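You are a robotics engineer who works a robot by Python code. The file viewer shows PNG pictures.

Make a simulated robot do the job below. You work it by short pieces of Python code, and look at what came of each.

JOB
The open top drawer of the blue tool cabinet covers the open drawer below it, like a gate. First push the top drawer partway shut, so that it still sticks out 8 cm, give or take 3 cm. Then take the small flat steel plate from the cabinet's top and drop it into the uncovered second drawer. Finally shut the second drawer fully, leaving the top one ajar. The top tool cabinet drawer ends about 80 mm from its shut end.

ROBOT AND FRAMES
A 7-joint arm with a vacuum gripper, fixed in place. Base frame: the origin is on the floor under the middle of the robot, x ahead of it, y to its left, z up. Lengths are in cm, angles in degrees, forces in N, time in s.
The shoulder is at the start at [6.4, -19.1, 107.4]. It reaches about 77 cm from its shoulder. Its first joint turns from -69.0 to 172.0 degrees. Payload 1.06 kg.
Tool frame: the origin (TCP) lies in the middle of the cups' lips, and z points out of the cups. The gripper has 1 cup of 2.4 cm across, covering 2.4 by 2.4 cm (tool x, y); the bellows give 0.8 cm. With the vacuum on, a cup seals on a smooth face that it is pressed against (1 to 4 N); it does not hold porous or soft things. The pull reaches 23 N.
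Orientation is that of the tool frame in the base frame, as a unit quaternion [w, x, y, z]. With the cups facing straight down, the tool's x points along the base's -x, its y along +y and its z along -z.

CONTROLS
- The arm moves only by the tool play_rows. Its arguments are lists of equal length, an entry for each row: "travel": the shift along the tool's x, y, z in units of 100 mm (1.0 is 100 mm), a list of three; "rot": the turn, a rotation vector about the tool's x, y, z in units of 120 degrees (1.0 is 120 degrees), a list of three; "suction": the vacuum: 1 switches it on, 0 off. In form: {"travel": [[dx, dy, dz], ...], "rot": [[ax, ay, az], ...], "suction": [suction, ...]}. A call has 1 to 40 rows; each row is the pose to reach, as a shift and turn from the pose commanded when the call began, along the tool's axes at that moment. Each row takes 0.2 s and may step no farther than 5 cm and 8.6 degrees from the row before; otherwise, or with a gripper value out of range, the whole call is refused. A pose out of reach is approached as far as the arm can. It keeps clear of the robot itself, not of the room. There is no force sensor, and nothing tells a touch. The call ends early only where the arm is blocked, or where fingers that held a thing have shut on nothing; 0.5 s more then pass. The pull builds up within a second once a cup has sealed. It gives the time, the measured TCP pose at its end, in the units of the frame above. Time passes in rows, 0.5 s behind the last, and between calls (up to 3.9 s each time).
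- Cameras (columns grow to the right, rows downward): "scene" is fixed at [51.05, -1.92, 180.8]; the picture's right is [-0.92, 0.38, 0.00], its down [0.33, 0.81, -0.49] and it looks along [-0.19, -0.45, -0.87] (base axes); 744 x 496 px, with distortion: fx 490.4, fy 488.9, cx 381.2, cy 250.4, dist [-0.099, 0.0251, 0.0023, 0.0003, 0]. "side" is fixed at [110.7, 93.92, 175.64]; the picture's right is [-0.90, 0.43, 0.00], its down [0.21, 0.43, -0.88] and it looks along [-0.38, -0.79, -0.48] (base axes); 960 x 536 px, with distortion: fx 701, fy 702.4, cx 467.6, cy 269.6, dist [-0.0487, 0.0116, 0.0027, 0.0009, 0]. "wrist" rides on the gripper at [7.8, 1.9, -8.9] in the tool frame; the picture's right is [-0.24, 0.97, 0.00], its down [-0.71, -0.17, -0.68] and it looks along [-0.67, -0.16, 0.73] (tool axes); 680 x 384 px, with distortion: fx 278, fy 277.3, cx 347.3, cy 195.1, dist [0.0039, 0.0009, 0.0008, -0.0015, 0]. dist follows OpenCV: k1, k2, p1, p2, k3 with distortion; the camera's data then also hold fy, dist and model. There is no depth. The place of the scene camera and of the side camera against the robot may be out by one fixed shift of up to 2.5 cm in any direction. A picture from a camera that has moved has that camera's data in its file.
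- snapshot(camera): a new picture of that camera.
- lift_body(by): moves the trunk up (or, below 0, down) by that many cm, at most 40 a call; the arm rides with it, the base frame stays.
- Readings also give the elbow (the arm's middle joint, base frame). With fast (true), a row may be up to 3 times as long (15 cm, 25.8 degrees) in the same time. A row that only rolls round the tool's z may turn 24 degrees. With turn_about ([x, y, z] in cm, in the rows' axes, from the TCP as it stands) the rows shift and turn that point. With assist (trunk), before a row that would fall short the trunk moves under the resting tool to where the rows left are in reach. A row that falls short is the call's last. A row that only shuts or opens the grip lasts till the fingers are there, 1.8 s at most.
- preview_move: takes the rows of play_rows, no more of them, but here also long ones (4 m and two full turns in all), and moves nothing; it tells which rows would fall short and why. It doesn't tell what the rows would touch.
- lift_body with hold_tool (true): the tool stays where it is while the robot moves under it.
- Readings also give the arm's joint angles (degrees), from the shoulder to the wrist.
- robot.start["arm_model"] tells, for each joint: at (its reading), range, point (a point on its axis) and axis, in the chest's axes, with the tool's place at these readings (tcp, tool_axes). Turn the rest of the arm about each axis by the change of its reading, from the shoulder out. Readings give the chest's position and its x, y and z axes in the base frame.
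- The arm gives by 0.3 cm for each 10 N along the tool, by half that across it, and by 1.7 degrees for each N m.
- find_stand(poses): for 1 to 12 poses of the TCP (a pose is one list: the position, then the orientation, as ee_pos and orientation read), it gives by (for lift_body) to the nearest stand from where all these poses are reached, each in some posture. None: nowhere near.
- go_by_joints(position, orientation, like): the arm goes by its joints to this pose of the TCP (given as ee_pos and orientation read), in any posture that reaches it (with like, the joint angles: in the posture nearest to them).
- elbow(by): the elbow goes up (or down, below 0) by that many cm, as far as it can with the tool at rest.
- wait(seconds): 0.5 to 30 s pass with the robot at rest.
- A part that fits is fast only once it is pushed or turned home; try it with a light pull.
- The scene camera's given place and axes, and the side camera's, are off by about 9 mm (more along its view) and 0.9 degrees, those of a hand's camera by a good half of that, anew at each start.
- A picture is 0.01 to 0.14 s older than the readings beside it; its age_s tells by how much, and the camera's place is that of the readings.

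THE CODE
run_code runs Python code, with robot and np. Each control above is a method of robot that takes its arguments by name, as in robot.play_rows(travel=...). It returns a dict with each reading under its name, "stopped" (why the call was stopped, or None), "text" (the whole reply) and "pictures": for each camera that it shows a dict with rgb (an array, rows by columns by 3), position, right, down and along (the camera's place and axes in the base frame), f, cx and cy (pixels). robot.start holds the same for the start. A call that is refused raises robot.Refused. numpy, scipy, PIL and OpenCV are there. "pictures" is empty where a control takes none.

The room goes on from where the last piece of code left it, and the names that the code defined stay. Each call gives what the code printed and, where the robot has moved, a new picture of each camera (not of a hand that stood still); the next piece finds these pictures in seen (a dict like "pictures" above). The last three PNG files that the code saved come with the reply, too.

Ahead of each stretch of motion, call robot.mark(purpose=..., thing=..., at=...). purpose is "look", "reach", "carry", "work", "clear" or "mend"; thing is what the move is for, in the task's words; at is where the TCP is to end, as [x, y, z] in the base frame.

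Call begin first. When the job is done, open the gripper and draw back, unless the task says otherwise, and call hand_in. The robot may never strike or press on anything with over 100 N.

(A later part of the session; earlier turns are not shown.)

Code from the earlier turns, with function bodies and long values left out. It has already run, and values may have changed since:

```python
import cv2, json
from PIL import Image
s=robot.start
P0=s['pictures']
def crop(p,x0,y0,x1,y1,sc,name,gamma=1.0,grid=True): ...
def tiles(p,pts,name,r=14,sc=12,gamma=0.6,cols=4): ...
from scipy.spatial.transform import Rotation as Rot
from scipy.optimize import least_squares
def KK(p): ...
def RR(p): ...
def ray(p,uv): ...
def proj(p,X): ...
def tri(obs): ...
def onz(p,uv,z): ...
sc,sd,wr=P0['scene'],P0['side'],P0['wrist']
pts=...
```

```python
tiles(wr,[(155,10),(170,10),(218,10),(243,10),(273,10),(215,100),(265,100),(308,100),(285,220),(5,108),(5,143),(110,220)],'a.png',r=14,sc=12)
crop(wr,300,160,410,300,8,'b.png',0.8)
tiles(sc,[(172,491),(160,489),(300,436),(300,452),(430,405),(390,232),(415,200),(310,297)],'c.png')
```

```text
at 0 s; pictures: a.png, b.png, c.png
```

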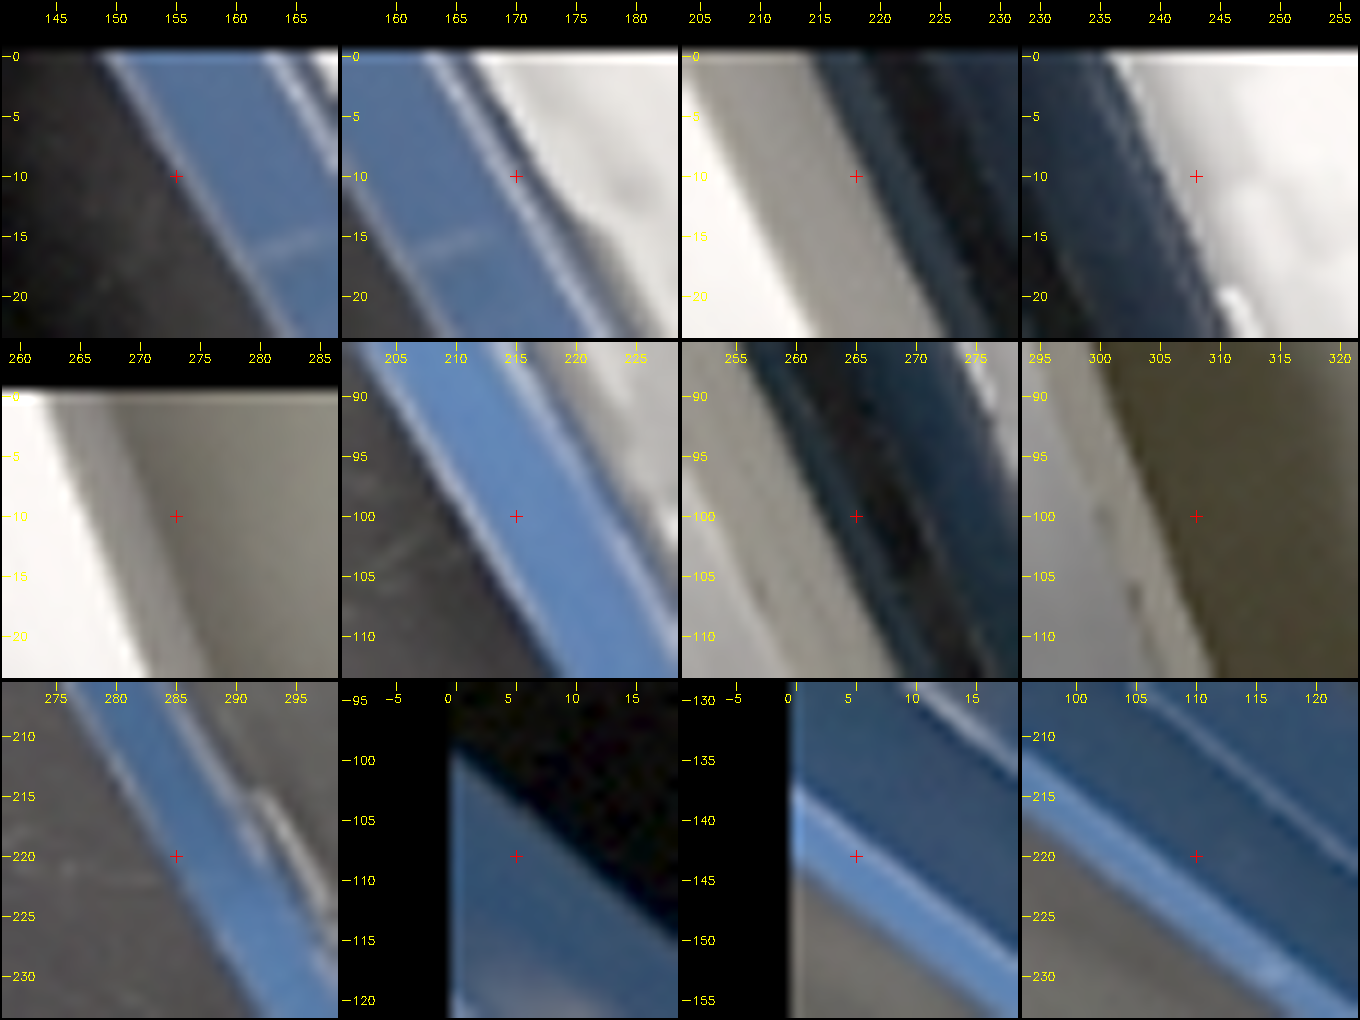

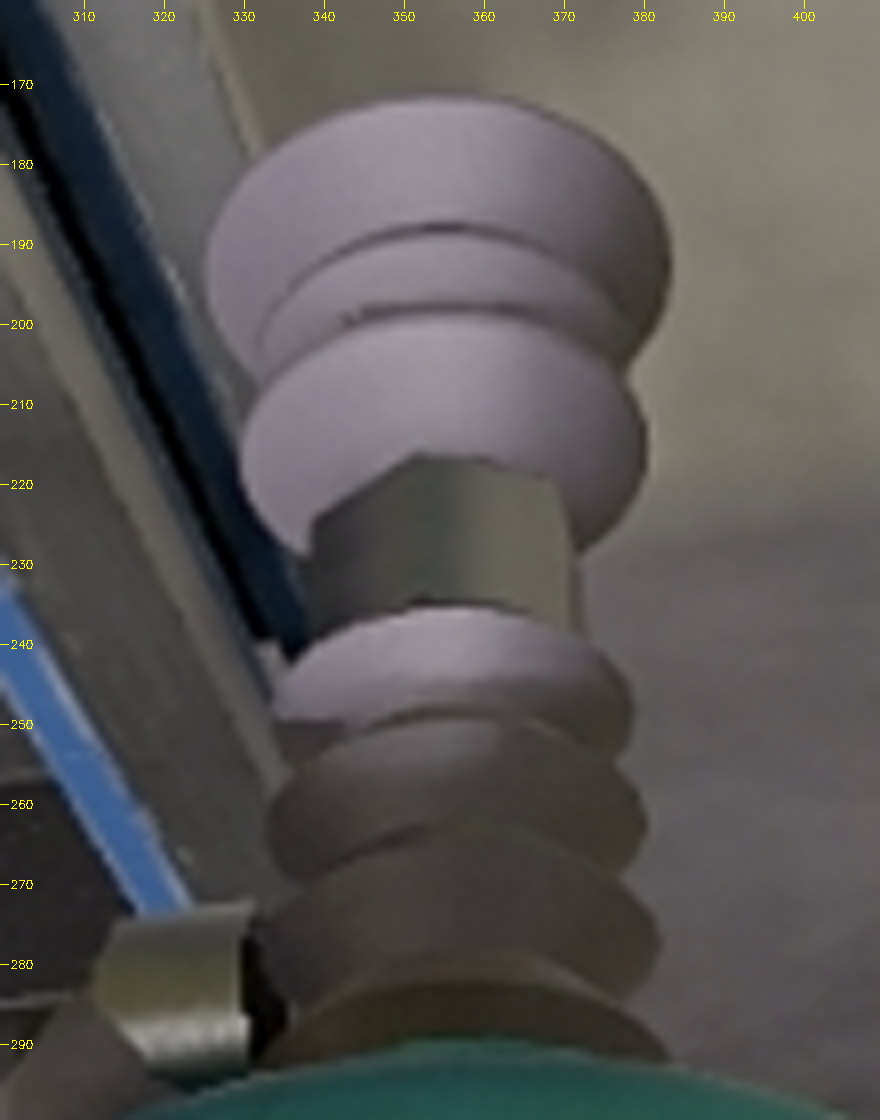

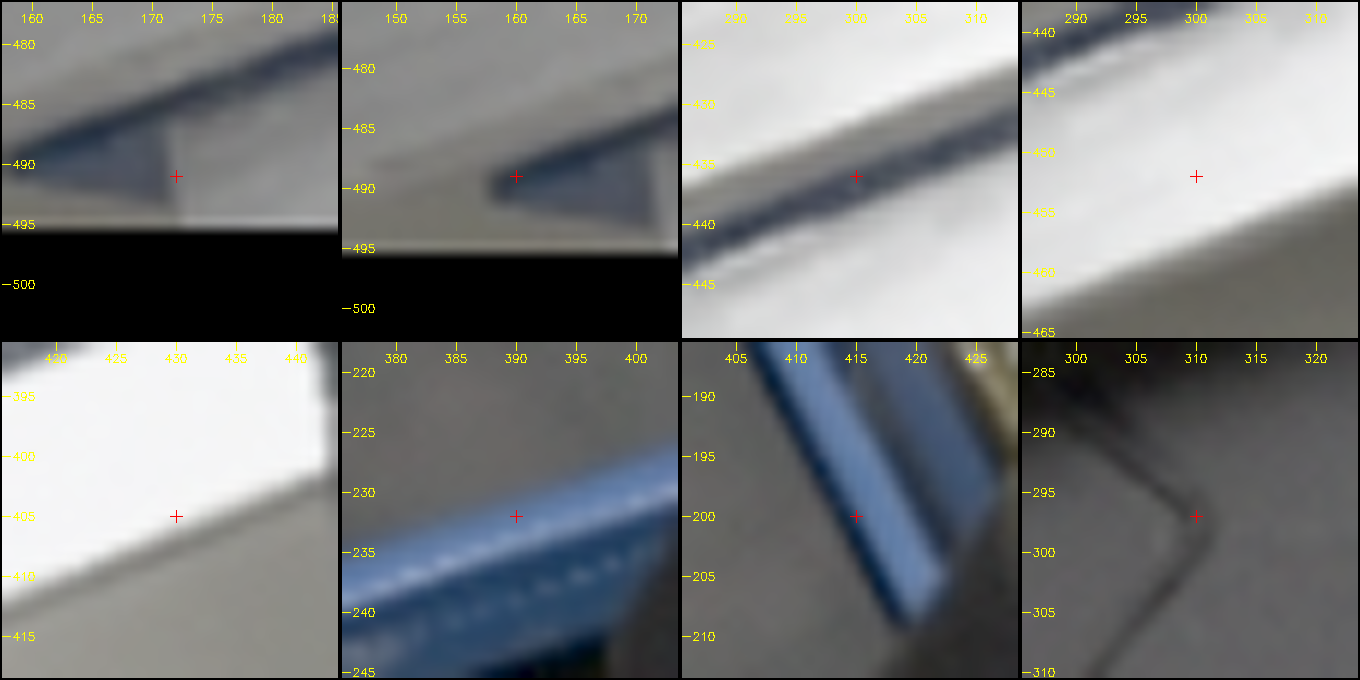

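```python
def q2R(q): return Rot.from_quat([q[1],q[2],q[3],q[0]]).as_matrix()
def R2q(R):
    q=Rot.from_matrix(R).as_quat(); return [float(q[3]),float(q[0]),float(q[1]),float(q[2])]
par0=dict(cx=55,cy=-48,yaw=0,W=34,D=46,H=98,w=31,t=1.6,z1=95,z1b=83,z2=82.6,z2b=71,o1=25,o2=27,wh=29,hd=3.2,ht=.3,hl=2,v0=0,z5=45,z5b=15,
 px=29,py=-63,pz=97.5,pa=0.4,pl=4.3,pw=3,kx=56,ky=-42,kz=83)
prior={}
for n in 'xyz':
    par0['s'+n]=0; prior['s'+n]=1.2
    for c,(a,b) in dict(scene=(.6,.6),side=(.6,.6),wrist=(.33,.33)).items():
        par0[c+'p'+n]=0; par0[c+'r'+n]=0; prior[c+'p'+n]=a*(1.4 if n=='z' else .85); prior[c+'r'+n]=b
def cam(c,p,m):
    R=RR(p); q=dict(p); pos=np.array(p['position'],float)+R@np.array([m[c+'p'+n] for n in 'xyz'])
    if c!='wrist': pos=pos+np.array([m['s'+n] for n in 'xyz'])
    R=R@Rot.from_rotvec(np.radians([m[c+'r'+n] for n in 'xyz'])).as_matrix()
    q['position']=pos;q['right'],q['down'],q['along']=R.T; return q
def C(m,u,v,z):
    a=np.radians(m['yaw']); return np.array([m['cx']+u*np.cos(a)-v*np.sin(a),m['cy']+u*np.sin(a)+v*np.cos(a),z])
def PL(m,i,j):
    a=m['pa']; return np.array([m['px']+i*m['pl']*np.cos(a)-j*m['pw']*np.sin(a),m['py']+i*m['pl']*np.sin(a)+j*m['pw']*np.cos(a),m['pz']])
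OBS=[];LINES=[];CIRC=[]
def ev(e,m): return np.array(eval(e,dict(m,C=lambda *a:C(m,*a),PL=lambda *a:PL(m,*a))),float)
ex={'BL':'C(W,-D,H)','BR':'C(-W,-D,H)','FL':'C(W,0,H)','d1Lb':'C(w,o1-t,z1)','d1Lf':'C(w,o1,z1)','d1Rb':'C(-w,o1-t,z1)','d1Rf':'C(-w,o1,z1)','h1Lb':'C(wh,o1,z1-ht)','h1Lf':'C(wh,o1+hd,z1-ht)','p1':'PL(-1,-1)','p2':'PL(-1,1)','p3':'PL(1,1)','p4':'PL(1,-1)','key':'(kx,ky,kz)'}
for k,v in pts.items():
    for c,uv in zip(('scene','side','wrist'),v):
        if uv: OBS.append((c,P0[c],ex[k],uv,0.6))
for e,uv in [('C(-W,0,H)',(539.5,222.3)),('C(w,o1,z1b)',(331.5,396)),('C(-w,o1,z1b)',(581,322.3)),('C(w,o2,z2)',(334,402.7)),('C(-w,o2,z2)',(585.3,328.7)),('C(-w,o2-t,z2)',(582.5,325.5)),('C(w,o2,z2b)',(339.7,447.5)),('C(-w,o2,z2b)',(582.3,369)),
 ('C(wh,o2,z2-ht)',(345.3,400.5)),('C(wh,o2+hd,z2-ht)',(349.5,409.8)),('C(wh,o2+hd,z2-ht-hl)',(350.5,419)),('C(wh,o1+hd,z1-ht-hl)',(342.3,364.3)),('C(-wh,o2+hd,z2-ht)',(585.5,338.8)),('C(-wh,o1+hd,z1-ht)',(584.7,288.7)),('C(-wh,o1,z1-ht)',(576.7,282)),('C(-wh,o2,z2-ht)',(577.3,331.7)),
 ('C(w,v0,z5)',(319.3,456)),('C(w,v0,z5b)',(330,528.3)),('C(-w,v0,z5b)',(522.3,458.5)),('C(-w,v0,z5)',(524.5,390.5)),('C(wh,v0+hd,z5-ht)',(331,461.8)),('C(wh,v0+hd,z5-ht-hl)',(332.3,469.2)),('C(-wh,v0+hd,z5-ht)',(523.7,399)),('C(-wh,v0+hd,z5-ht-hl)',(523.5,405.5))]:
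    OBS.append(('side',sd,e,uv,0.6))
OBS.append(('side',sd,'(33.63,-7.87,116.41)',(597.5,222.3),0.8))
OBS.append(('scene',sc,'C(w,o2,z2)',(157.8,491),0.8))
def addline(c,p,v,z,uvs,sg=0.7):
    for uv in uvs: LINES.append((c,p,f'C(-30,{v},{z})',f'C(30,{v},{z})',uv,sg))
addline('wrist',wr,'o1-t','z1',[(155,10),(210,100),(283,220),(316,273)])
addline('wrist',wr,'o1','z1',[(169.8,10),(221.5,100),(323,272.5)])
addline('wrist',wr,'o1+hd','z1-ht',[(208.2,10),(253,100)])
addline('wrist',wr,'o1+hd','z1-ht-hl',[(219,10),(262.5,100)])
addline('wrist',wr,'o2+hd','z2-ht',[(265.8,10)])
addline('wrist',wr,'o2+hd','z2-ht-hl',[(271,10),(304.8,100)])
addline('wrist',wr,'0','H',[(5,140.5),(110,221.5)])
addline('scene',sc,'o2+hd','z2-ht',[(300,457.3),(430,405.7)])
addline('scene',sc,'o1+hd','z1-ht',[(300,431.7)])
addline('scene',sc,'0','H',[(390,234)])
Rt0=q2R(s['orientation'])
def cupbox(q,pos,Rt,r=1.2):
    a=np.linspace(0,2*np.pi,200); u=proj(q,np.array(pos)+r*(np.outer(np.cos(a),Rt[:,0])+np.outer(np.sin(a),Rt[:,1])))
    return np.array([u[:,0].min(),u[:,0].max(),u[:,1].min()])
EXTRA=[]
def resid(x,keys):
    m=dict(zip(keys,x)); r=[]; cache={}
    def cc(c,p):
        if id(p) not in cache: cache[id(p)]=cam(c,p,m)
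        return cache[id(p)]
    for c,p,e,uv,sg in OBS: r+=list((proj(cc(c,p),ev(e,m))[0]-uv)/sg)
    for c,p,e1,e2,uv,sg in LINES:
        o,d=ray(cc(c,p),uv); n=np.cross(ev(e1,m)-o,ev(e2,m)-o); n/=np.linalg.norm(n); r.append(n@d*p['f']/sg)
    r+=list((cupbox(cc('wrist',wr),s['ee_pos'],Rt0)-[325,383.5,171.5])/1.0)
    for f in EXTRA: r+=list(np.atleast_1d(f(m)))
    r+=[m[k]/v for k,v in prior.items()]
    return np.array(r)
def fit(m0,show=True):
    keys=list(m0); R=least_squares(resid,[m0[k] for k in keys],args=(keys,),loss='soft_l1',f_scale=2)
    cov=np.linalg.pinv(R.jac.T@R.jac); m=dict(zip(keys,R.x))
    if show:
        print('rms',np.sqrt(np.mean(R.fun**2)),'max',np.abs(R.fun).max())
        print(', '.join(f'{k}={m[k]:.2f}±{np.sqrt(cov[i,i]):.2f}' for i,k in enumerate(keys)))
    return m,R
M,Rs=fit(par0); print(Rs.fun)
```

```text
rms 0.5394874604088001 max 1.9515995860720357
cx=54.82±0.29, cy=-48.95±0.39, yaw=-0.02±0.23, W=33.80±0.29, D=45.59±0.44, H=96.69±0.31, w=31.42±0.25, t=1.52±0.06, z1=92.79±0.28, z1b=80.63±0.38, z2=80.14±0.37, z2b=67.91±0.48, o1=24.88±0.26, o2=26.84±0.27, wh=29.04±0.23, hd=3.36±0.07, ht=0.20±0.08, hl=2.46±0.10, v0=-0.07±0.33, z5=42.22±0.72, z5b=14.70±0.97, px=28.57±0.30, py=-65.19±0.56, pz=96.32±0.35, pa=0.43±0.01, pl=4.40±0.08, pw=2.85±0.07, kx=55.24±0.28, ky=-43.61±0.36, kz=81.92±0.39, sx=-0.33±0.57, scenepx=0.08±0.43, scenerx=0.26±0.22, sidepx=-0.08±0.44, siderx=-0.01±0.15, wristpx=-0.15±0.05, wristrx=-0.07±0.16, sy=-1.00±0.60, scenepy=-0.15±0.47, scenery=0.07±0.23, sidepy=0.02±0.45, sidery=-0.02±0.20, wristpy=-0.29±0.05, wristry=-0.19±0.23, sz=-1.34±0.68, scenepz=1.42±0.63, scenerz=-1.17±0.21, sidepz=-0.47±0.83, siderz=0.39±0.14, wristpz=0.42±0.20, wristrz=-0.01±0.20
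[-0.43  0.05 -0.48  0.28  0.19 -0.1  -0.4   0.   -0.18  0.04  1.01 -0.31 -0.44 -0.4   0.2  -0.12  1.3  -0.02  0.5   0.31 -0.21 -0.51  0.25 -0.38
  0.04  0.74 -1.   -0.79  0.16 -1.14  0.9  -0.73 -1.41 -0.51 -0.62  0.11 -0.17  0.56  0.29 -0.35 -0.03  0.12 -0.63 -0.04  0.54 -0.16 -0.01  0.37
 -0.57  0.02  0.12 -0.21 -0.19 -0.07  0.89  0.02 -0.18 -0.09  0.21  0.03  0.05 -0.02  0.53  0.21 -0.92 -0.53  0.57  0.78 -0.25  0.45  0.77 -0.37
 -0.46 -0.21 -0.32 -0.52 -0.37  0.57 -0.65 -0.04  0.46  0.21  0.55  0.26  0.04  0.51 -0.19 -0.15 -0.09  0.22 -0.31  0.55  0.29 -0.15 -0.16  0.09
  0.06 -0.3  -0.56  0.28  0.68 -0.95  0.92  0.31  0.34 -0.53 -0.21  0.37 -0.33  0.47 -0.15  0.21  0.27  0.53 -0.21  0.05  0.39 -0.49  1.09  1.82
 -0.47 -0.29  0.12 -0.25 -0.7   0.17 -0.14 -0.8  -0.21 -0.94  0.18 -0.06  0.21  0.75  0.13 -0.24 -0.14 -0.28  0.15  0.44 -0.15 -0.01 -0.52 -0.22
 -0.84 -0.3   0.12  0.03 -0.03 -1.02 -0.58 -1.11  1.69 -1.95 -0.56  0.64  0.91 -0.02]
at 0 s; pictures: none, as the robot has not moved
```

```python
AM=s['arm_model']
def fk(q,st):
    cp=np.array(st['chest position']);CA=np.array(st['chest axes']).T
    R=np.eye(3);t=np.zeros(3);P=[];A=[]
    for i in range(7):
        p=np.array(AM['point'][i]);a=np.array(AM['axis'][i]);a=a/np.linalg.norm(a)
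        P.append(R@p+t);A.append(R@a)
        Ri=Rot.from_rotvec(a*np.radians(q[i]-AM['at'][i])).as_matrix()
        t=t+R@(p-Ri@p);R=R@Ri
    tcp=R@np.array(AM['tcp'])+t;T=R@np.array(AM['tool_axes']).T
    return CA@tcp+cp,CA@T,np.array(P)@CA.T+cp,np.array(A)@CA.T
tcp,T,Pj,Aj=fk(s['joint angles'],s);print(tcp,T,Pj,Aj,sep='\n')
SC,SD=cam('scene',sc,M),cam('side',sd,M)
for nm,q,fn,box in (('scene',SC,'a.png',(380,170,744,496)),('side',SD,'b.png',(490,90,860,536))):
    im=q['rgb'].copy()
    for i,u in enumerate(proj(q,np.vstack([Pj,tcp]))): cv2.circle(im,tuple(int(round(a)) for a in u),2,(255,0,0),-1)
    crop(dict(rgb=im),*box,3,fn,0.7)
# bench corners, knees
print('bench',tri([(SC,(394.5,87)),(SD,(496,184))]))
zb=tri([(SC,(394.5,87)),(SD,(496,184))])[0][2]
print(onz(SD,(615,267.5),zb),onz(SD,(959,178),zb))
def rel(st,p,R):
    R0=q2R(st['orientation']); return list(R0.T@(np.array(p)-st['ee_pos'])/10), list(Rot.from_matrix(R0.T@R).as_rotvec(degrees=True)/120)
def Rpush(tilt,roll,yaw=0):
    Rd=np.diag([-1.,1,-1])
    return Rot.from_euler('z',yaw,degrees=True).as_matrix()@Rot.from_euler('x',-(90-tilt),degrees=True).as_matrix()@Rd@Rot.from_euler('z',roll,degrees=True).as_matrix()
print(Rpush(10,0))
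rows=[rel(s,p,Rpush(10,0)) for p in [(45,-17,85.5),(45,-41,85.5)]]
r=robot.preview_move(travel=[a for a,b in rows],rot=[b for a,b in rows],suction=[0,0]);print(r)
```

```text
[ 33.73  -8.02 116.43]
[[-1.  0.  0.]
 [ 0.  1.  0.]
 [-0.  0. -1.]]
[[  6.46 -12.51 107.33]
 [  6.46 -19.21 107.33]
 [ 13.15 -23.92 111.18]
 [ 29.7  -32.51 121.51]
 [ 34.28 -26.15 126.63]
 [ 33.72  -8.05 134.73]
 [ 33.72  -8.03 129.23]]
[[-0.   -1.    0.  ]
 [ 0.5  -0.   -0.87]
 [ 0.74 -0.52  0.43]
 [-0.59 -0.2   0.78]
 [ 0.27  0.86  0.43]
 [-0.95  0.3  -0.  ]
 [ 0.    0.   -1.  ]]
bench (array([  9.46, -95.08,  88.88]), [array([0.08, 0.02]), array([-0.07, -0.01])])
[  8.91 -31.38  88.88] [-134.63  -31.23   88.88]
[[-1.    0.    0.  ]
 [ 0.    0.17 -0.98]
 [ 0.   -0.98 -0.17]]
{'stopped': None, 'text': 'every row is in reach', 'every row is in reach': '', 'pictures': {}}
at 0 s; pictures: scene, wrist, side, a.png, b.png
```

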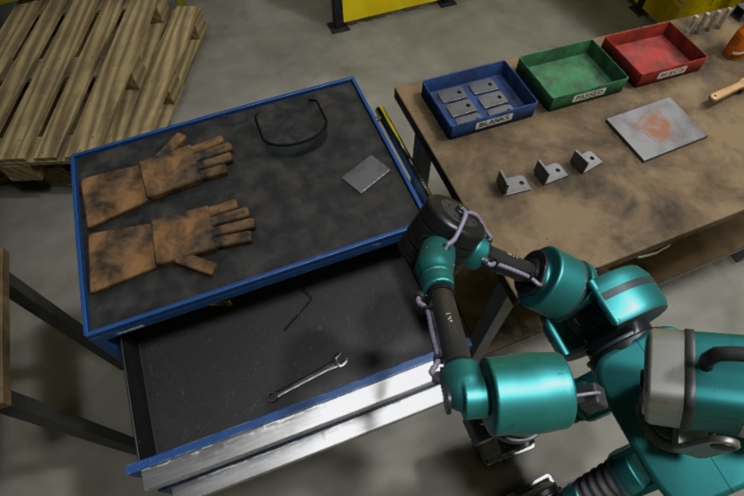

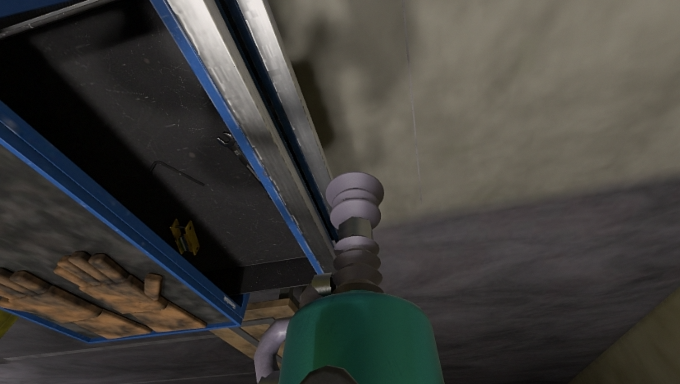

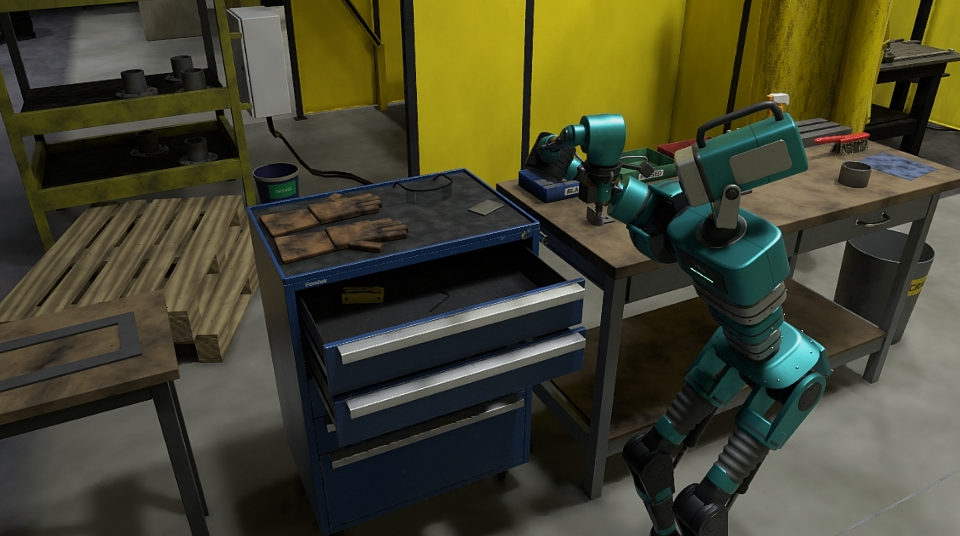

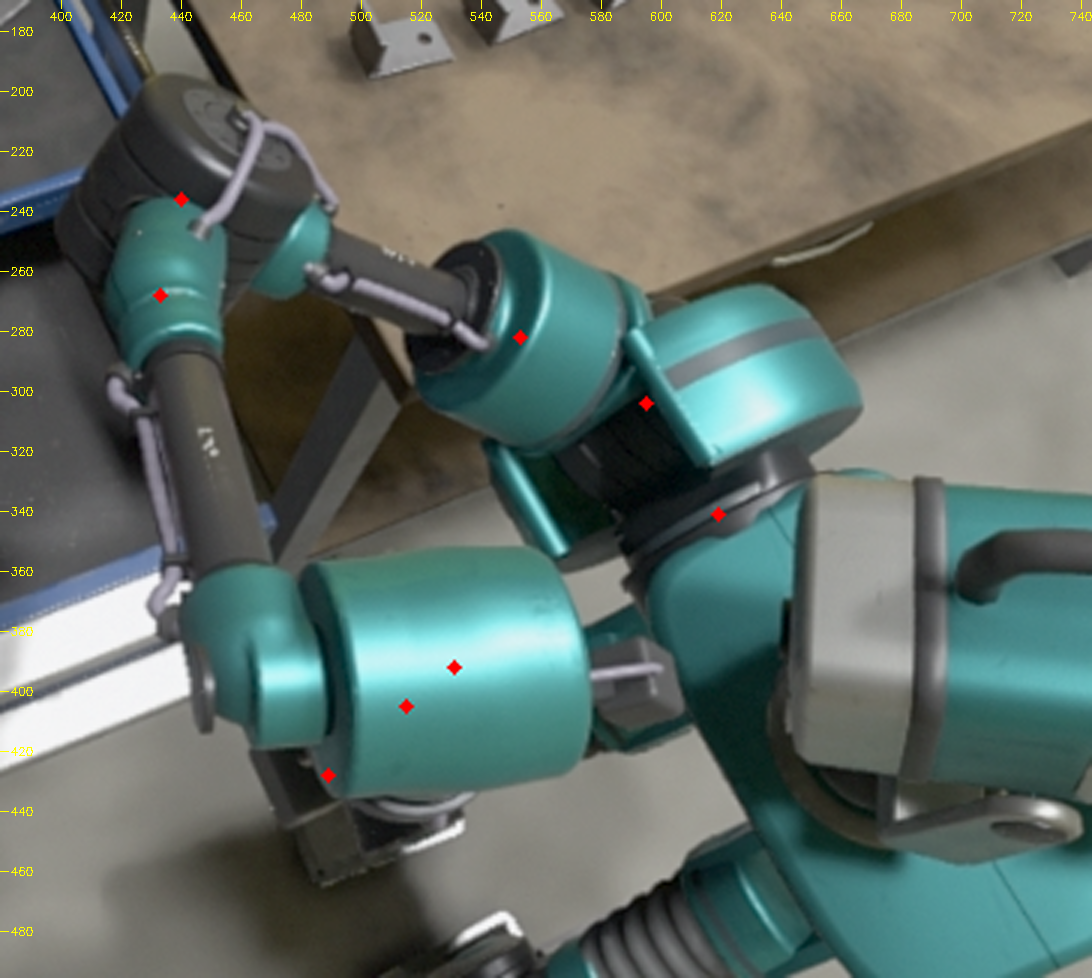

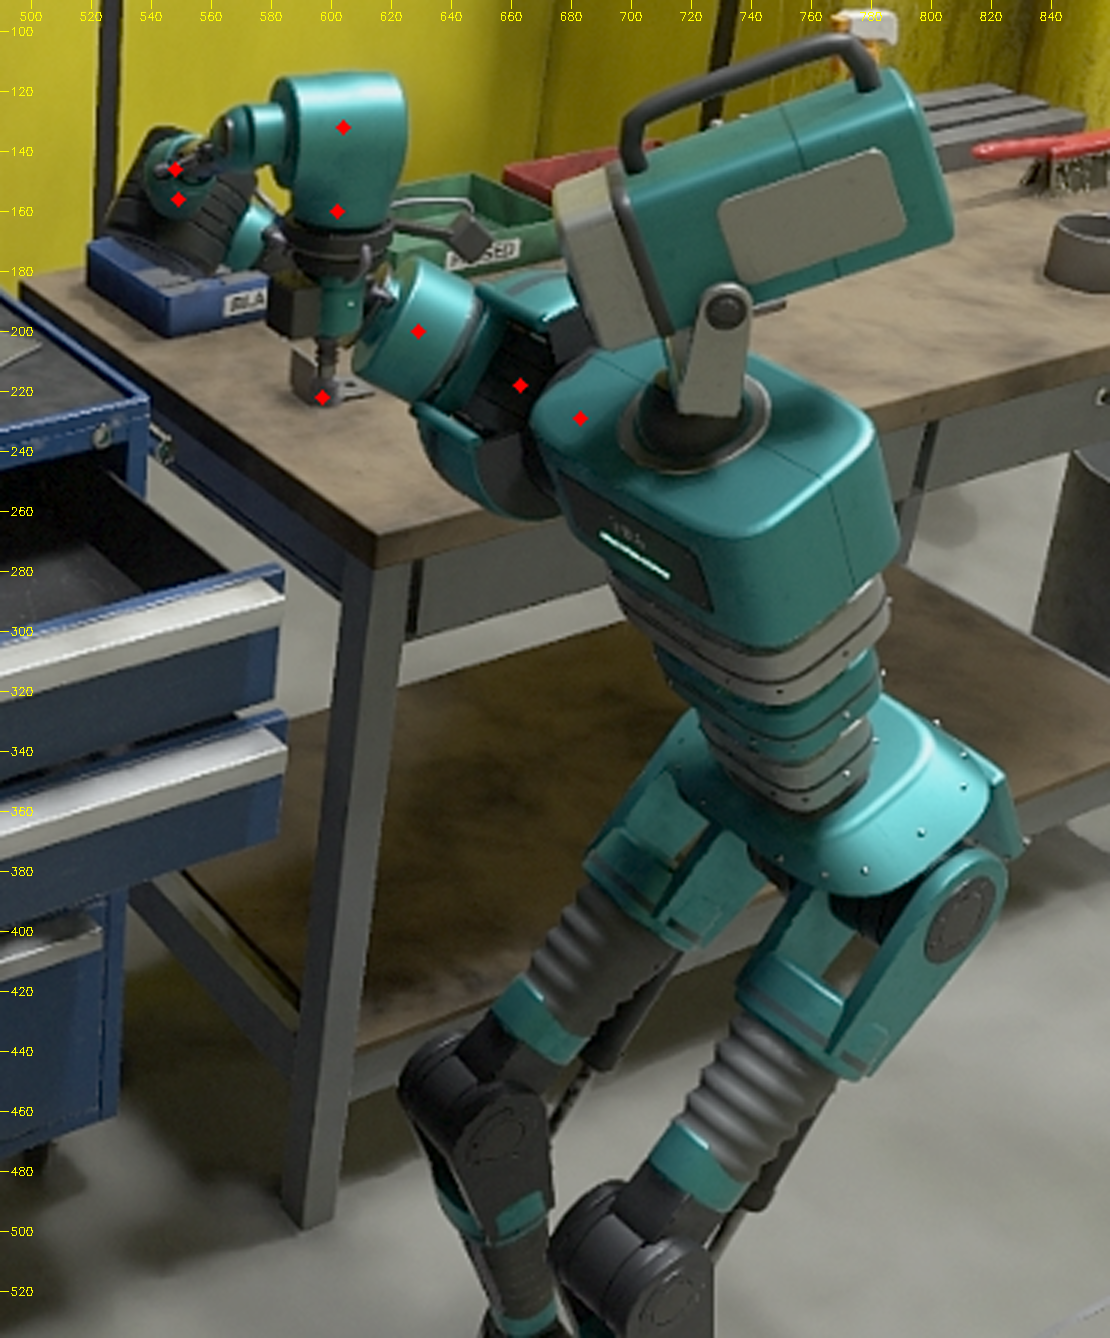

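```python
LO,HI=np.array(AM['range']).T
_p=np.array(AM['point']);_a=np.array(AM['axis']);_a/=np.linalg.norm(_a,axis=1)[:,None]
_K=[np.array([[0,-a[2],a[1]],[a[2],0,-a[0]],[-a[1],a[0],0]]) for a in _a];_K2=[k@k for k in _K]
_u,_,_v=np.linalg.svd(np.array(AM['tool_axes']).T);_T=_u@_v
def fk(q,st):
    cp=np.array(st['chest position']);CA=np.array(st['chest axes']).T
    R=CA.copy();t=cp.copy();P=[];A=[]
    for i in range(7):
        P.append(R@_p[i]+t);A.append(R@_a[i]);th=np.radians(q[i]-AM['at'][i])
        Ri=np.eye(3)+np.sin(th)*_K[i]+(1-np.cos(th))*_K2[i]
        t=t+R@(_p[i]-Ri@_p[i]);R=R@Ri
    return R@np.array(AM['tcp'])+t,R@_T,np.array(P),np.array(A)
def ik(p,R,q,st,it=60,cen=0.0):
    q=np.array(q,float)
    for k in range(it):
        t,T,P,A=fk(q,st);e=np.r_[(np.array(p)-t)/30,Rot.from_matrix(R@T.T).as_rotvec()]
        if np.linalg.norm(e)<1e-3 and k>0: break
        J=np.vstack([np.cross(A,t-P).T/30,A.T]);Wt=np.ones(7)
        for _ in range(3):
            Jw=J*Wt;Jp=Jw.T@np.linalg.inv(Jw@Jw.T+1e-4*np.eye(6));dq=Jp@e
            if cen and k==0: dq=dq+Wt*((np.eye(7)-Jp@Jw)@(-cen*((2*q-LO-HI)/(HI-LO))**3))
            dq=np.degrees(dq);dq*=min(1,15/(np.abs(dq).max()+1e-9))
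            bad=((q+dq>HI)&(q>=HI-1e-6))|((q+dq<LO)&(q<=LO+1e-6))
            if not bad.any():break
            Wt[bad]=0
        q=np.clip(q+dq,LO,HI)
    return q,np.linalg.norm(e)
def boxes(o1,o2):
    m=M;x0,x1=m['cx']-m['w'],m['cx']+m['w'];y=m['cy']
    return dict(cab=([m['cx']-m['W'],y-m['D'],0],[m['cx']+m['W'],y,m['H']]),d1=([x0,y,m['z1b']],[x1,y+o1,m['z1']]),h1=([x0+2,y+o1,m['z1']-2.7],[x1-2,y+o1+3.4,m['z1']]),
     d2=([x0,y+o2-1.6,m['z2b']],[x1,y+o2,m['z2']]),d2s=([x0+1,y,m['z2b']],[x0+2,y+o2,m['z2']]),h2=([x0+2,y+o2,m['z2']-2.7],[x1-2,y+o2+3.4,m['z2']]),h3=([x0,y,20],[x1,y+3.4,67.5]),bench=([-140,-96,0],[9.3,-31.2,89]))
def spheres(q,st):
    t,T,P,A=fk(q,st);S=[]
    def seg(n,a,b,r,k=6):
        for f in np.linspace(0,1,k): S.append((n,a+(b-a)*f,r))
    seg('sh',P[1],P[2]+A[2]*1,6.5,3);seg('up',P[2],P[3],3);seg('elb',P[3]-A[3]*2.5,P[3]+A[3]*2.5,5.8,3)
    w2=P[4]+A[4]*((P[5]-P[4])@A[4]);seg('fore',P[4],w2,3.2,8);seg('wr',P[5]-A[5]*1.5,P[5]+A[5]*1.5,4.6,3);seg('wr',P[5],t-T[:,2]*12,4.2,4)
    seg('body',t-T[:,2]*10,t-T[:,2]*5.5,2,4);seg('stem',t-T[:,2]*4.5,t-T[:,2]*3,1,3)
    seg('box',t+T@[-3,0,-6],t+T@[-3,0,-8],2.6,2);S.append(('cam',t+T@[8.6,2.1,-10],2.4))
    return S
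def clear(q,st,o1,o2,skip=('stem',)):
    S=spheres(q,st);Pn=np.array([a[1] for a in S]);rr=np.array([a[2] for a in S]);out={}
    for b,(lo,hi) in boxes(o1,o2).items():
        d=np.linalg.norm(np.maximum(np.maximum(lo-Pn,Pn-hi),0),axis=1)-rr
        for a,dd in zip(S,d):
            if a[0] not in skip and (a[0] not in out or dd<out[a[0]][0]): out[a[0]]=(round(float(dd),1),b)
    return sorted([(v[0],k,v[1]) for k,v in out.items()])[:3]
def explore(p,R,st,o1,o2,n=60):
    rng=np.random.default_rng(0);sol=[]
    for i in range(n):
        q0=np.array(s['joint angles'])+rng.normal(0,1,7)*[50,30,50,20,70,30,60]-[40,0,0,20,0,30,0]
        q,e=ik(p,R,np.clip(q0,LO,HI),st)
        if e<2e-3 and all(np.abs(q-a).max()>18 for a in sol): sol.append(q)
    for q in sorted(sol,key=lambda q:(q[5]>0,q[2])): print(' ',q.round(),fk(q,st)[2][3].round(),clear(q,st,o1,o2))
for nm,p,R,o1,o2 in [('pre1',(45,-19,85.5),Rpush(15,0),24.9,26.8),('end1',(45,-41,85.5),Rpush(15,0),8,26.8),('pick',(28.6,-65.2,96.3),Rpush(90,0),8,26.8),('drop',(42,-30,71),Rpush(90,0),8,26.8),('pre2',(42,-17,72.5),Rpush(15,0),8,26.8),('end2',(42,-49.5,72.5),Rpush(15,0),8,0)]:
    print(nm);explore(p,R,s,o1,o2)
```

```text
pre1
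  [  49.  -23.   -8.   76.  -95. -105.   -6.] [19. -7. 82.] [(5.4, 'box', 'h1'), (5.5, 'elb', 'h2'), (5.7, 'body', 'h1')]
  [ 130.    1. -143.   76.  -93.  112. -116.] [ 36. -18. 111.] [(5.4, 'box', 'h1'), (5.7, 'body', 'h1'), (9.1, 'wr', 'h1')]
  [ 48. -17. -18. 102.  82. 111. 147.] [ 19. -10.  81.] [(3.2, 'elb', 'h2'), (5.4, 'box', 'h1'), (5.7, 'body', 'h1')]
end1
  [  48.   16.  -14.   88.  -58. -106.  -10.] [ 19. -27.  81.] [(-1.6, 'fore', 'd2'), (-0.8, 'elb', 'd2'), (1.2, 'box', 'h1')]
  [  56.  -23.   34.   86. -102.  -64.  -17.] [22. -9. 83.] [(0.4, 'fore', 'h2'), (1.2, 'box', 'h1'), (1.7, 'body', 'h1')]
  [ 135.   34. -147.   88. -120.  104. -125.] [ 32. -35. 112.] [(1.2, 'box', 'h1'), (1.7, 'body', 'h1'), (4.1, 'wr', 'h1')]
  [ 126.   44. -128.   90. -135.  115. -133.] [ 30. -38. 109.] [(1.2, 'box', 'h1'), (1.7, 'body', 'h1'), (4.1, 'wr', 'h1')]
  [ 46.  -4.  13. 112. 103.  86. 139.] [ 18. -18.  80.] [(-0.5, 'fore', 'h2'), (0.0, 'elb', 'd2'), (1.2, 'box', 'h1')]
  [ -46.  145.   36.   88. -122.  106. -126.] [ 32. -35. 112.] [(1.2, 'box', 'h1'), (1.7, 'body', 'h1'), (4.1, 'wr', 'h1')]
  [ 133.  -23.  141.   89.  -49.   42. -131.] [ 35.  -9. 112.] [(1.2, 'box', 'h1'), (1.7, 'body', 'h1'), (4.1, 'wr', 'h1')]
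pick
  [ 15. 131. -36.  76. 149. -64. -39.] [ 13. -43. 125.] [(3.0, 'box', 'cab'), (3.1, 'body', 'cab'), (7.3, 'cam', 'cab')]
  [ -23.   82.   72.   83.   82. -110.  -16.] [  6. -49. 106.] [(3.0, 'box', 'cab'), (3.1, 'body', 'cab'), (7.3, 'cam', 'cab')]
  [-10. 144. -74.  76.  32.  64.  90.] [ 21. -39. 125.] [(3.0, 'box', 'cab'), (3.1, 'body', 'cab'), (7.3, 'cam', 'cab')]
  [  18.   81.   48.   57. -121.  115.  135.] [  8. -49. 104.] [(3.0, 'box', 'cab'), (3.1, 'body', 'cab'), (7.1, 'elb', 'cab')]
  [140.  28.  89.  82.  70.  84.  70.] [ 30. -36. 117.] [(3.0, 'box', 'cab'), (3.1, 'body', 'cab'), (7.3, 'cam', 'cab')]
  [-66.  84. 111.  55. -99. 104. 138.] [  6. -49. 108.] [(3.0, 'box', 'cab'), (3.1, 'body', 'cab'), (7.3, 'cam', 'cab')]
drop
  [ 48.  52. -37. 113.  53. -94.  40.] [ 15. -42.  89.] [(-0.8, 'fore', 'h1'), (-0.5, 'elb', 'bench'), (1.8, 'cam', 'd2')]
  [  39.   22.   -8.  108.   25. -114.   15.] [ 15. -30.  80.] [(-1.7, 'fore', 'd2s'), (-0.3, 'elb', 'bench'), (1.6, 'wr', 'h1')]
  [  59.  -21.   37.   95.  -35. -106.  -38.] [ 23. -10.  84.] [(1.8, 'cam', 'd2'), (1.8, 'wr', 'h1'), (2.3, 'elb', 'h2')]
  [ 130.   52. -146.   89.  -79.   44. -151.] [ 26. -42. 109.] [(-2.5, 'fore', 'h1'), (1.7, 'wr', 'h1'), (1.8, 'cam', 'd2')]
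  [ 110.   61. -114.   89.  -94.   59. -150.] [ 23. -44. 104.] [(-3.1, 'fore', 'h1'), (0.6, 'elb', 'cab'), (1.7, 'wr', 'h1')]
  [  88.   63.  -84.   89. -104.   70. -152.] [ 21. -45. 100.] [(-3.2, 'fore', 'h1'), (-1.3, 'elb', 'cab'), (1.7, 'wr', 'h1')]
  [  70.   61.  -58.   90. -112.   78. -155.] [ 19. -44.  96.] [(-3.2, 'fore', 'd1'), (-1.4, 'elb', 'cab'), (1.6, 'wr', 'h1')]
  [  56.   55.  -37.   91. -120.   87. -159.] [ 17. -43.  92.] [(-3.2, 'fore', 'd1'), (-0.0, 'elb', 'd1'), (1.6, 'wr', 'h1')]
  [  44.   41.  -10.   93. -137.  101. -170.] [ 15. -39.  86.] [(-1.4, 'fore', 'h1'), (0.2, 'elb', 'bench'), (1.3, 'up', 'bench')]
  [  40.   22.   12.   98. -160.  113.  171.] [ 15. -31.  81.] [(-1.5, 'fore', 'd2s'), (-0.8, 'elb', 'bench'), (1.5, 'wr', 'h1')]
  [ 58. -23.  54. 111. 141. 107. 119.] [ 22. -10.  83.] [(0.7, 'fore', 'h2'), (1.8, 'cam', 'd2'), (2.3, 'wr', 'h1')]
  [126. -23. 138. 115. 105.  47.  85.] [ 35.  -9. 109.] [(1.8, 'cam', 'd2'), (2.7, 'wr', 'd2'), (3.7, 'box', 'd2')]
pre2
  [  41.  -23.   -7.   59.  -92. -103.   19.] [15. -7. 81.] [(5.7, 'box', 'h2'), (5.9, 'body', 'h2'), (7.5, 'elb', 'h2')]
  [ 106.   -2. -136.   59. -107.  114. -112.] [ 35. -16.  99.] [(5.7, 'box', 'h2'), (5.9, 'body', 'h2'), (9.3, 'wr', 'h2')]
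end2
  [ 40.   8.  10.  68. -71. -76.   6.] [ 15. -24.  79.] [(1.3, 'box', 'h2'), (1.3, 'elb', 'bench'), (1.7, 'wr', 'd1')]
  [  51.  -12.   49.   68. -108.  -50.    5.] [ 20. -15.  81.] [(1.3, 'box', 'h2'), (1.7, 'wr', 'd1'), (1.8, 'body', 'h2')]
  [ 109.   43. -135.   72. -138.   94. -125.] [ 29. -38. 102.] [(-2.8, 'fore', 'h1'), (1.3, 'box', 'h2'), (1.5, 'elb', 'h1')]
  [  95.   51. -106.   76. -158.  103. -136.] [ 25. -41.  98.] [(-3.2, 'fore', 'h1'), (-2.3, 'elb', 'd1'), (1.3, 'box', 'h2')]
  [  46.   44.  -27.   87.  153.  105. -172.] [ 16. -39.  87.] [(-1.0, 'fore', 'd1'), (0.0, 'elb', 'bench'), (1.3, 'box', 'h2')]
  [ 40.  -1.  28.  94. 107.  67. 157.] [ 15. -20.  78.] [(1.3, 'box', 'h2'), (1.7, 'wr', 'd1'), (1.8, 'body', 'h2')]
  [ 54. -18.  53.  95.  89.  44. 153.] [ 21. -12.  82.] [(1.3, 'box', 'h2'), (1.7, 'wr', 'd1'), (1.8, 'body', 'h2')]
  [  89.  -23.   96.   86.   19.   21. -167.] [ 32. -10.  93.] [(1.3, 'box', 'h2'), (1.7, 'wr', 'd1'), (1.8, 'body', 'h2')]
  [ 108.   -9.  135.   70.  -52.   39. -120.] [ 36. -17. 100.] [(1.3, 'box', 'h2'), (1.7, 'wr', 'd1'), (1.8, 'body', 'h2')]
at 0 s; pictures: none, as the robot has not moved
```

```python
from scipy.interpolate import CubicSpline, PchipInterpolator
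from scipy.spatial.transform import Slerp
def path(st,wps,step=3.0,astep=6.5,ease=True,p0=None,R0=None):
    """smooth path through waypoints [(p,R)], returns list of (p,R)"""
    ps=np.array([st['ee_pos'] if p0 is None else p0]+[w[0] for w in wps],float);R0=q2R(st['orientation']) if R0 is None else R0
    rv=np.array([[0,0,0]]+[Rot.from_matrix(R0.T@w[1]).as_rotvec(degrees=True) for w in wps])
    d=np.r_[0,np.cumsum(np.maximum(np.linalg.norm(np.diff(ps,axis=0),axis=1)/step,np.linalg.norm(np.diff(rv,axis=0),axis=1)/astep))]
    f=PchipInterpolator(d,np.c_[ps,rv]);u=np.linspace(0,d[-1],600);X=f(u)
    L=np.r_[0,np.cumsum(np.maximum(np.linalg.norm(np.diff(X[:,:3],axis=0),axis=1)/step,np.linalg.norm(np.diff(X[:,3:],axis=0),axis=1)/astep))]
    n=int(np.ceil(L[-1]))
    while True:
        w=np.minimum(1,np.minimum(np.arange(1,n+1),np.arange(n,0,-1))/(3 if ease else 1))
        if w.sum()>=L[-1]: break
        n+=1
    X=f(np.interp(np.cumsum(w)/w.sum()*L[-1],L,u))
    return [(x[:3],R0@Rot.from_rotvec(x[3:],degrees=True).as_matrix()) for x in X]
def rowsof(st,pth,suc):
    r=[rel(st,p,R) for p,R in pth]
    return dict(travel=[[float(x) for x in a] for a,b in r],rot=[[float(x) for x in b] for a,b in r],suction=[suc]*len(r) if np.isscalar(suc) else suc)
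def sim(st,pth,o1,o2,every=3,cen=0.0,q=None,verbose=True,skip=('stem',)):
    q=np.array(st['joint angles'] if q is None else q,float)
    for i,(p,R) in enumerate(pth):
        q,e=ik(p,R,q,st,cen=cen)
        a=o1(p) if callable(o1) else o1;b=o2(p) if callable(o2) else o2
        if verbose and (i%every==0 or i==len(pth)-1): print(i,p.round(1),q.round(),'e%.3f'%e,fk(q,st)[2][3].round(),clear(q,st,a,b,skip))
    return q
for x,tilt,yaw in [(50,0,0),(54,0,0),(54,10,0),(54,10,10),(50,10,10)]:
    R=Rpush(tilt,0,yaw)
    pth=path(s,[((x-3,-11,93),Rpush(tilt+18,0,yaw)),((x,-19,85.3),R),((x,-41,85.3),R)],step=3.5)
    print(x,tilt,yaw,len(pth),robot.preview_move(**rowsof(s,pth,0))['text'])
    sim(s,pth,lambda p:min(24.9,p[1]-M['cy']),26.8,every=4)
```

```text
50 0 0 23 would fall short: row 14, 15, 16, 17, 18 (row 14: joint 3, 6 at its end (1 is at the shoulder); short by 3.1 cm and 6.0 degrees; another posture of the arm reaches the last pose; with assist the robot looks for a place from which the rows are in reach)
0 [ 34.1  -7.9 115.8] [ 149.   31.  -79.   94.  -60.  115. -108.] e0.000 [ 30. -32. 122.] [(14.7, 'sh', 'd1'), (18.2, 'up', 'd1'), (21.3, 'elb', 'd1')]
4 [ 38.6  -8.2 109. ] [ 155.   20. -103.   89.  -67.  115. -117.] e0.001 [ 30. -27. 124.] [(15.4, 'sh', 'bench'), (19.1, 'up', 'd1'), (23.6, 'elb', 'd1')]
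8 [ 43.4  -9.3 100.5] [ 150.    4. -123.   80.  -77.  115. -122.] e0.000 [ 33. -19. 122.] [(15.3, 'sh', 'd1'), (17.1, 'box', 'h1'), (17.2, 'body', 'h1')]
12 [ 47.9 -12.1  90.8] [ 135.  -13. -147.   62.  -84.  115. -128.] e0.007 [ 35. -11. 113.] [(11.8, 'box', 'h1'), (11.9, 'body', 'h1'), (13.7, 'sh', 'h1')]
16 [ 50.  -23.6  85.3] [ 122.    0. -147.   59. -108.  115. -129.] e0.055 [ 37. -18. 107.] [(2.6, 'box', 'h2'), (3.1, 'body', 'h2'), (3.2, 'cam', 'h2')]
20 [ 50.  -37.5  85.3] [ 124.   19. -147.   68. -122.  111. -130.] e0.000 [ 36. -28. 108.] [(-0.4, 'wr', 'h2'), (2.5, 'cam', 'd2'), (2.9, 'box', 'h1')]
22 [ 50.  -41.   85.3] [ 124.   23. -147.   68. -126.  108. -131.] e0.001 [ 35. -30. 108.] [(-0.4, 'wr', 'd2'), (2.9, 'box', 'h1'), (3.2, 'body', 'h1')]
54 0 0 23 would fall short: row 14, 15, 16 (row 14: joint 3, 6 at its end (1 is at the shoulder); short by 3.2 cm and 7.0 degrees; another posture of the arm reaches the last pose; with assist the robot looks for a place from which the rows are in reach)
0 [ 34.2  -7.9 115.8] [ 149.   31.  -79.   93.  -60.  115. -108.] e0.000 [ 30. -32. 122.] [(14.7, 'sh', 'd1'), (18.2, 'up', 'd1'), (21.3, 'elb', 'd1')]
4 [ 40.6  -8.2 109. ] [ 154.   19. -104.   85.  -69.  115. -121.] e0.001 [ 31. -26. 124.] [(15.4, 'sh', 'bench'), (19.0, 'up', 'd1'), (23.4, 'elb', 'd1')]
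8 [ 46.8  -9.3 100.5] [ 148.    2. -124.   71.  -80.  115. -129.] e0.000 [ 33. -18. 121.] [(15.2, 'sh', 'd1'), (17.1, 'box', 'h1'), (17.2, 'body', 'h1')]
12 [ 52.  -12.1  90.8] [ 130.  -14. -147.   48.  -91.  115. -138.] e0.014 [ 35. -10. 111.] [(11.7, 'box', 'h1'), (11.8, 'body', 'h1'), (12.9, 'sh', 'h1')]
16 [ 54.  -23.6  85.3] [ 117.   -3. -147.   43. -113.  115. -140.] e0.000 [ 36. -16. 104.] [(2.7, 'box', 'h2'), (3.2, 'body', 'h2'), (3.6, 'cam', 'h2')]
20 [ 54.  -37.5  85.3] [ 120.   15. -147.   53. -123.  106. -138.] e0.000 [ 36. -25. 106.] [(-0.6, 'wr', 'h2'), (2.5, 'cam', 'd2'), (2.9, 'box', 'h1')]
22 [ 54.  -41.   85.3] [ 120.   18. -147.   53. -125.  103. -139.] e0.000 [ 36. -27. 106.] [(-0.6, 'wr', 'd2'), (2.9, 'box', 'h1'), (3.2, 'body', 'h1')]
54 10 0 22 every row is in reach
0 [ 34.3  -7.9 115.7] [ 149.   31.  -79.   93.  -61.  115. -108.] e0.000 [ 30. -32. 122.] [(14.7, 'sh', 'd1'), (18.1, 'up', 'd1'), (21.1, 'elb', 'd1')]
4 [ 41.7  -8.3 107.4] [ 150.   20. -101.   84.  -73.  115. -121.] e0.000 [ 32. -27. 122.] [(15.0, 'sh', 'd1'), (18.4, 'up', 'd1'), (21.6, 'elb', 'd1')]
8 [48.4 -9.8 97.8] [ 142.    4. -121.   68.  -86.  115. -130.] e0.000 [ 35. -19. 118.] [(14.1, 'sh', 'd1'), (15.2, 'box', 'h1'), (15.3, 'body', 'h1')]
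12 [ 53.2 -14.7  87.6] [ 124.   -9. -140.   45. -100.  114. -139.] e0.000 [ 36. -13. 108.] [(9.2, 'box', 'h1'), (9.3, 'body', 'h1'), (9.3, 'elb', 'h1')]
16 [ 54.  -27.4  85.3] [ 124.    4. -147.   53. -107.  106. -136.] e0.000 [ 37. -20. 108.] [(1.9, 'box', 'h1'), (2.3, 'body', 'h1'), (2.7, 'cam', 'h2')]
20 [ 54.  -39.9  85.3] [ 125.   20. -147.   58. -118.   98. -139.] e0.000 [ 35. -28. 109.] [(1.9, 'box', 'h1'), (2.3, 'body', 'h1'), (2.6, 'wr', 'd2')]
21 [ 54.  -41.   85.3] [ 125.   21. -147.   58. -119.   97. -139.] e0.000 [ 35. -29. 109.] [(1.9, 'box', 'h1'), (2.3, 'body', 'h1'), (2.6, 'wr', 'd2')]
54 10 10 22 every row is in reach
0 [ 34.3  -7.9 115.7] [ 149.   31.  -79.   93.  -61.  115. -109.] e0.000 [ 30. -32. 122.] [(14.7, 'sh', 'd1'), (18.1, 'up', 'd1'), (21.1, 'elb', 'd1')]
4 [ 41.6  -8.3 107.6] [ 149.   21.  -98.   87.  -76.  115. -124.] e0.000 [ 32. -27. 122.] [(14.8, 'sh', 'd1'), (18.3, 'up', 'd1'), (21.2, 'elb', 'd1')]
8 [48.3 -9.8 98. ] [ 141.    7. -115.   75.  -94.  115. -133.] e0.000 [ 35. -20. 118.] [(13.9, 'sh', 'd1'), (15.4, 'body', 'h1'), (15.7, 'box', 'h1')]
12 [ 53.1 -14.5  87.8] [ 126.   -4. -133.   58. -110.  113. -136.] e0.000 [ 36. -15. 110.] [(9.4, 'body', 'h1'), (9.7, 'elb', 'h1'), (9.8, 'box', 'h1')]
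16 [ 54.  -27.3  85.3] [ 126.    9. -142.   66. -117.  105. -133.] e0.000 [ 37. -22. 109.] [(2.2, 'box', 'h1'), (2.3, 'body', 'h1'), (2.4, 'cam', 'h2')]
20 [ 54.  -39.9  85.3] [ 129.   23. -147.   70. -125.   95. -135.] e0.000 [ 35. -30. 110.] [(2.2, 'box', 'h1'), (2.3, 'body', 'h1'), (2.7, 'wr', 'h2')]
21 [ 54.  -41.   85.3] [ 129.   25. -147.   70. -127.   94. -136.] e0.000 [ 34. -30. 110.] [(2.2, 'box', 'h1'), (2.3, 'body', 'h1'), (2.7, 'wr', 'd2')]
50 10 10 22 every row is in reach
0 [ 34.1  -7.9 115.7] [ 149.   31.  -78.   94.  -60.  115. -108.] e0.000 [ 30. -32. 122.] [(14.7, 'sh', 'd1'), (18.1, 'up', 'd1'), (21.1, 'elb', 'd1')]
4 [ 39.4  -8.3 107.6] [ 150.   22.  -98.   92.  -73.  115. -120.] e0.000 [ 31. -28. 122.] [(14.9, 'sh', 'd1'), (18.4, 'up', 'd1'), (21.5, 'elb', 'd1')]
8 [44.6 -9.8 98. ] [ 144.    9. -115.   85.  -89.  115. -125.] e0.000 [ 34. -21. 119.] [(14.2, 'sh', 'd1'), (15.4, 'body', 'h1'), (15.7, 'box', 'h1')]
12 [ 49.1 -14.5  87.8] [ 130.   -3. -135.   70. -104.  115. -127.] e0.000 [ 36. -16. 111.] [(9.4, 'body', 'h1'), (9.8, 'box', 'h1'), (11.3, 'elb', 'h1')]
16 [ 50.  -27.3  85.3] [ 130.   10. -145.   77. -113.  107. -125.] e0.000 [ 36. -23. 111.] [(2.2, 'box', 'h1'), (2.3, 'body', 'h1'), (2.4, 'cam', 'h2')]
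20 [ 50.  -39.9  85.3] [ 132.   28. -147.   82. -127.  100. -129.] e0.000 [ 34. -32. 111.] [(2.2, 'box', 'h1'), (2.3, 'body', 'h1'), (2.8, 'wr', 'd2')]
21 [ 50.  -41.   85.3] [ 132.   29. -147.   82. -129.  100. -130.] e0.001 [ 33. -33. 111.] [(2.2, 'box', 'h1'), (2.3, 'body', 'h1'), (2.8, 'wr', 'd2')]
at 0 s; pictures: scene, wrist, side
```

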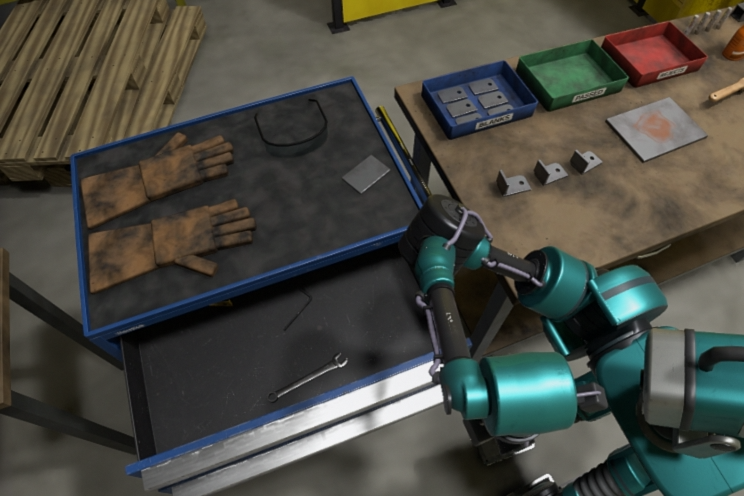

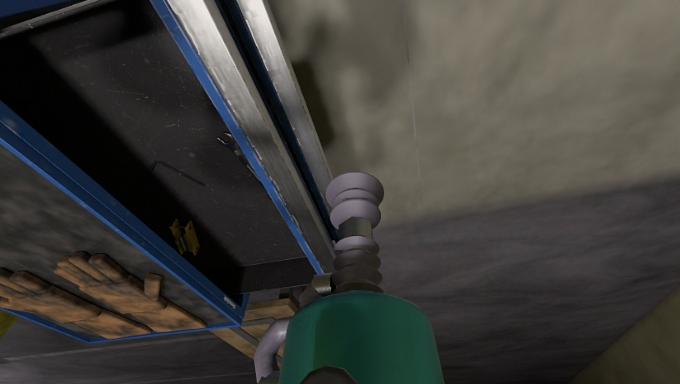

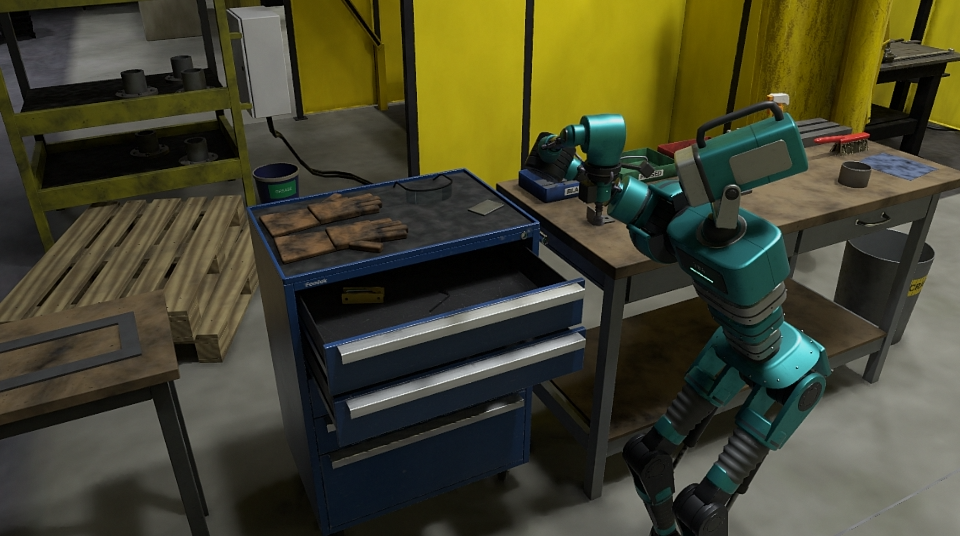

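```python
crop(sc,445,370,625,480,7,'a.png',0.5)
crop(sd,565,150,665,235,12,'b.png',0.5)
for uv in [(486,464),(505,459),(463,424),(478,444)]:
    print(uv,[ (Rt0.T@(onz(SC,uv,z)-s['ee_pos'])).round(1) for z in (121.5,125.5)])
print(Rt0.T@(tri([(SC,(486,464)),(SD,(586.5,202.5))])[0]-s['ee_pos']),tri([(SC,(486,464)),(SD,(586.5,202.5))]))
print(Rt0.T@(tri([(SC,(594,398)),(SD,(646,168.5))])[0]-s['ee_pos']))
```

```text
(486, 464) [array([-3.5,  3.6, -5.1]), array([-4.4,  3.7, -9.1])]
(505, 459) [array([-1.3,  3.9, -5.1]), array([-2.4,  4. , -9.1])]
(463, 424) [array([-4. , -1.2, -5.1]), array([-4.9, -0.8, -9.1])]
(478, 444) [array([-3.4,  1.4, -5.1]), array([-4.3,  1.6, -9.1])]
[-4.45  3.25 -6.43] (array([ 38.09,  -4.67, 122.85]), [array([-6.84, -0.99]), array([ 3.89, -0.54])])
[  8.83   2.15 -10.47]
at 0 s; pictures: a.png, b.png
```

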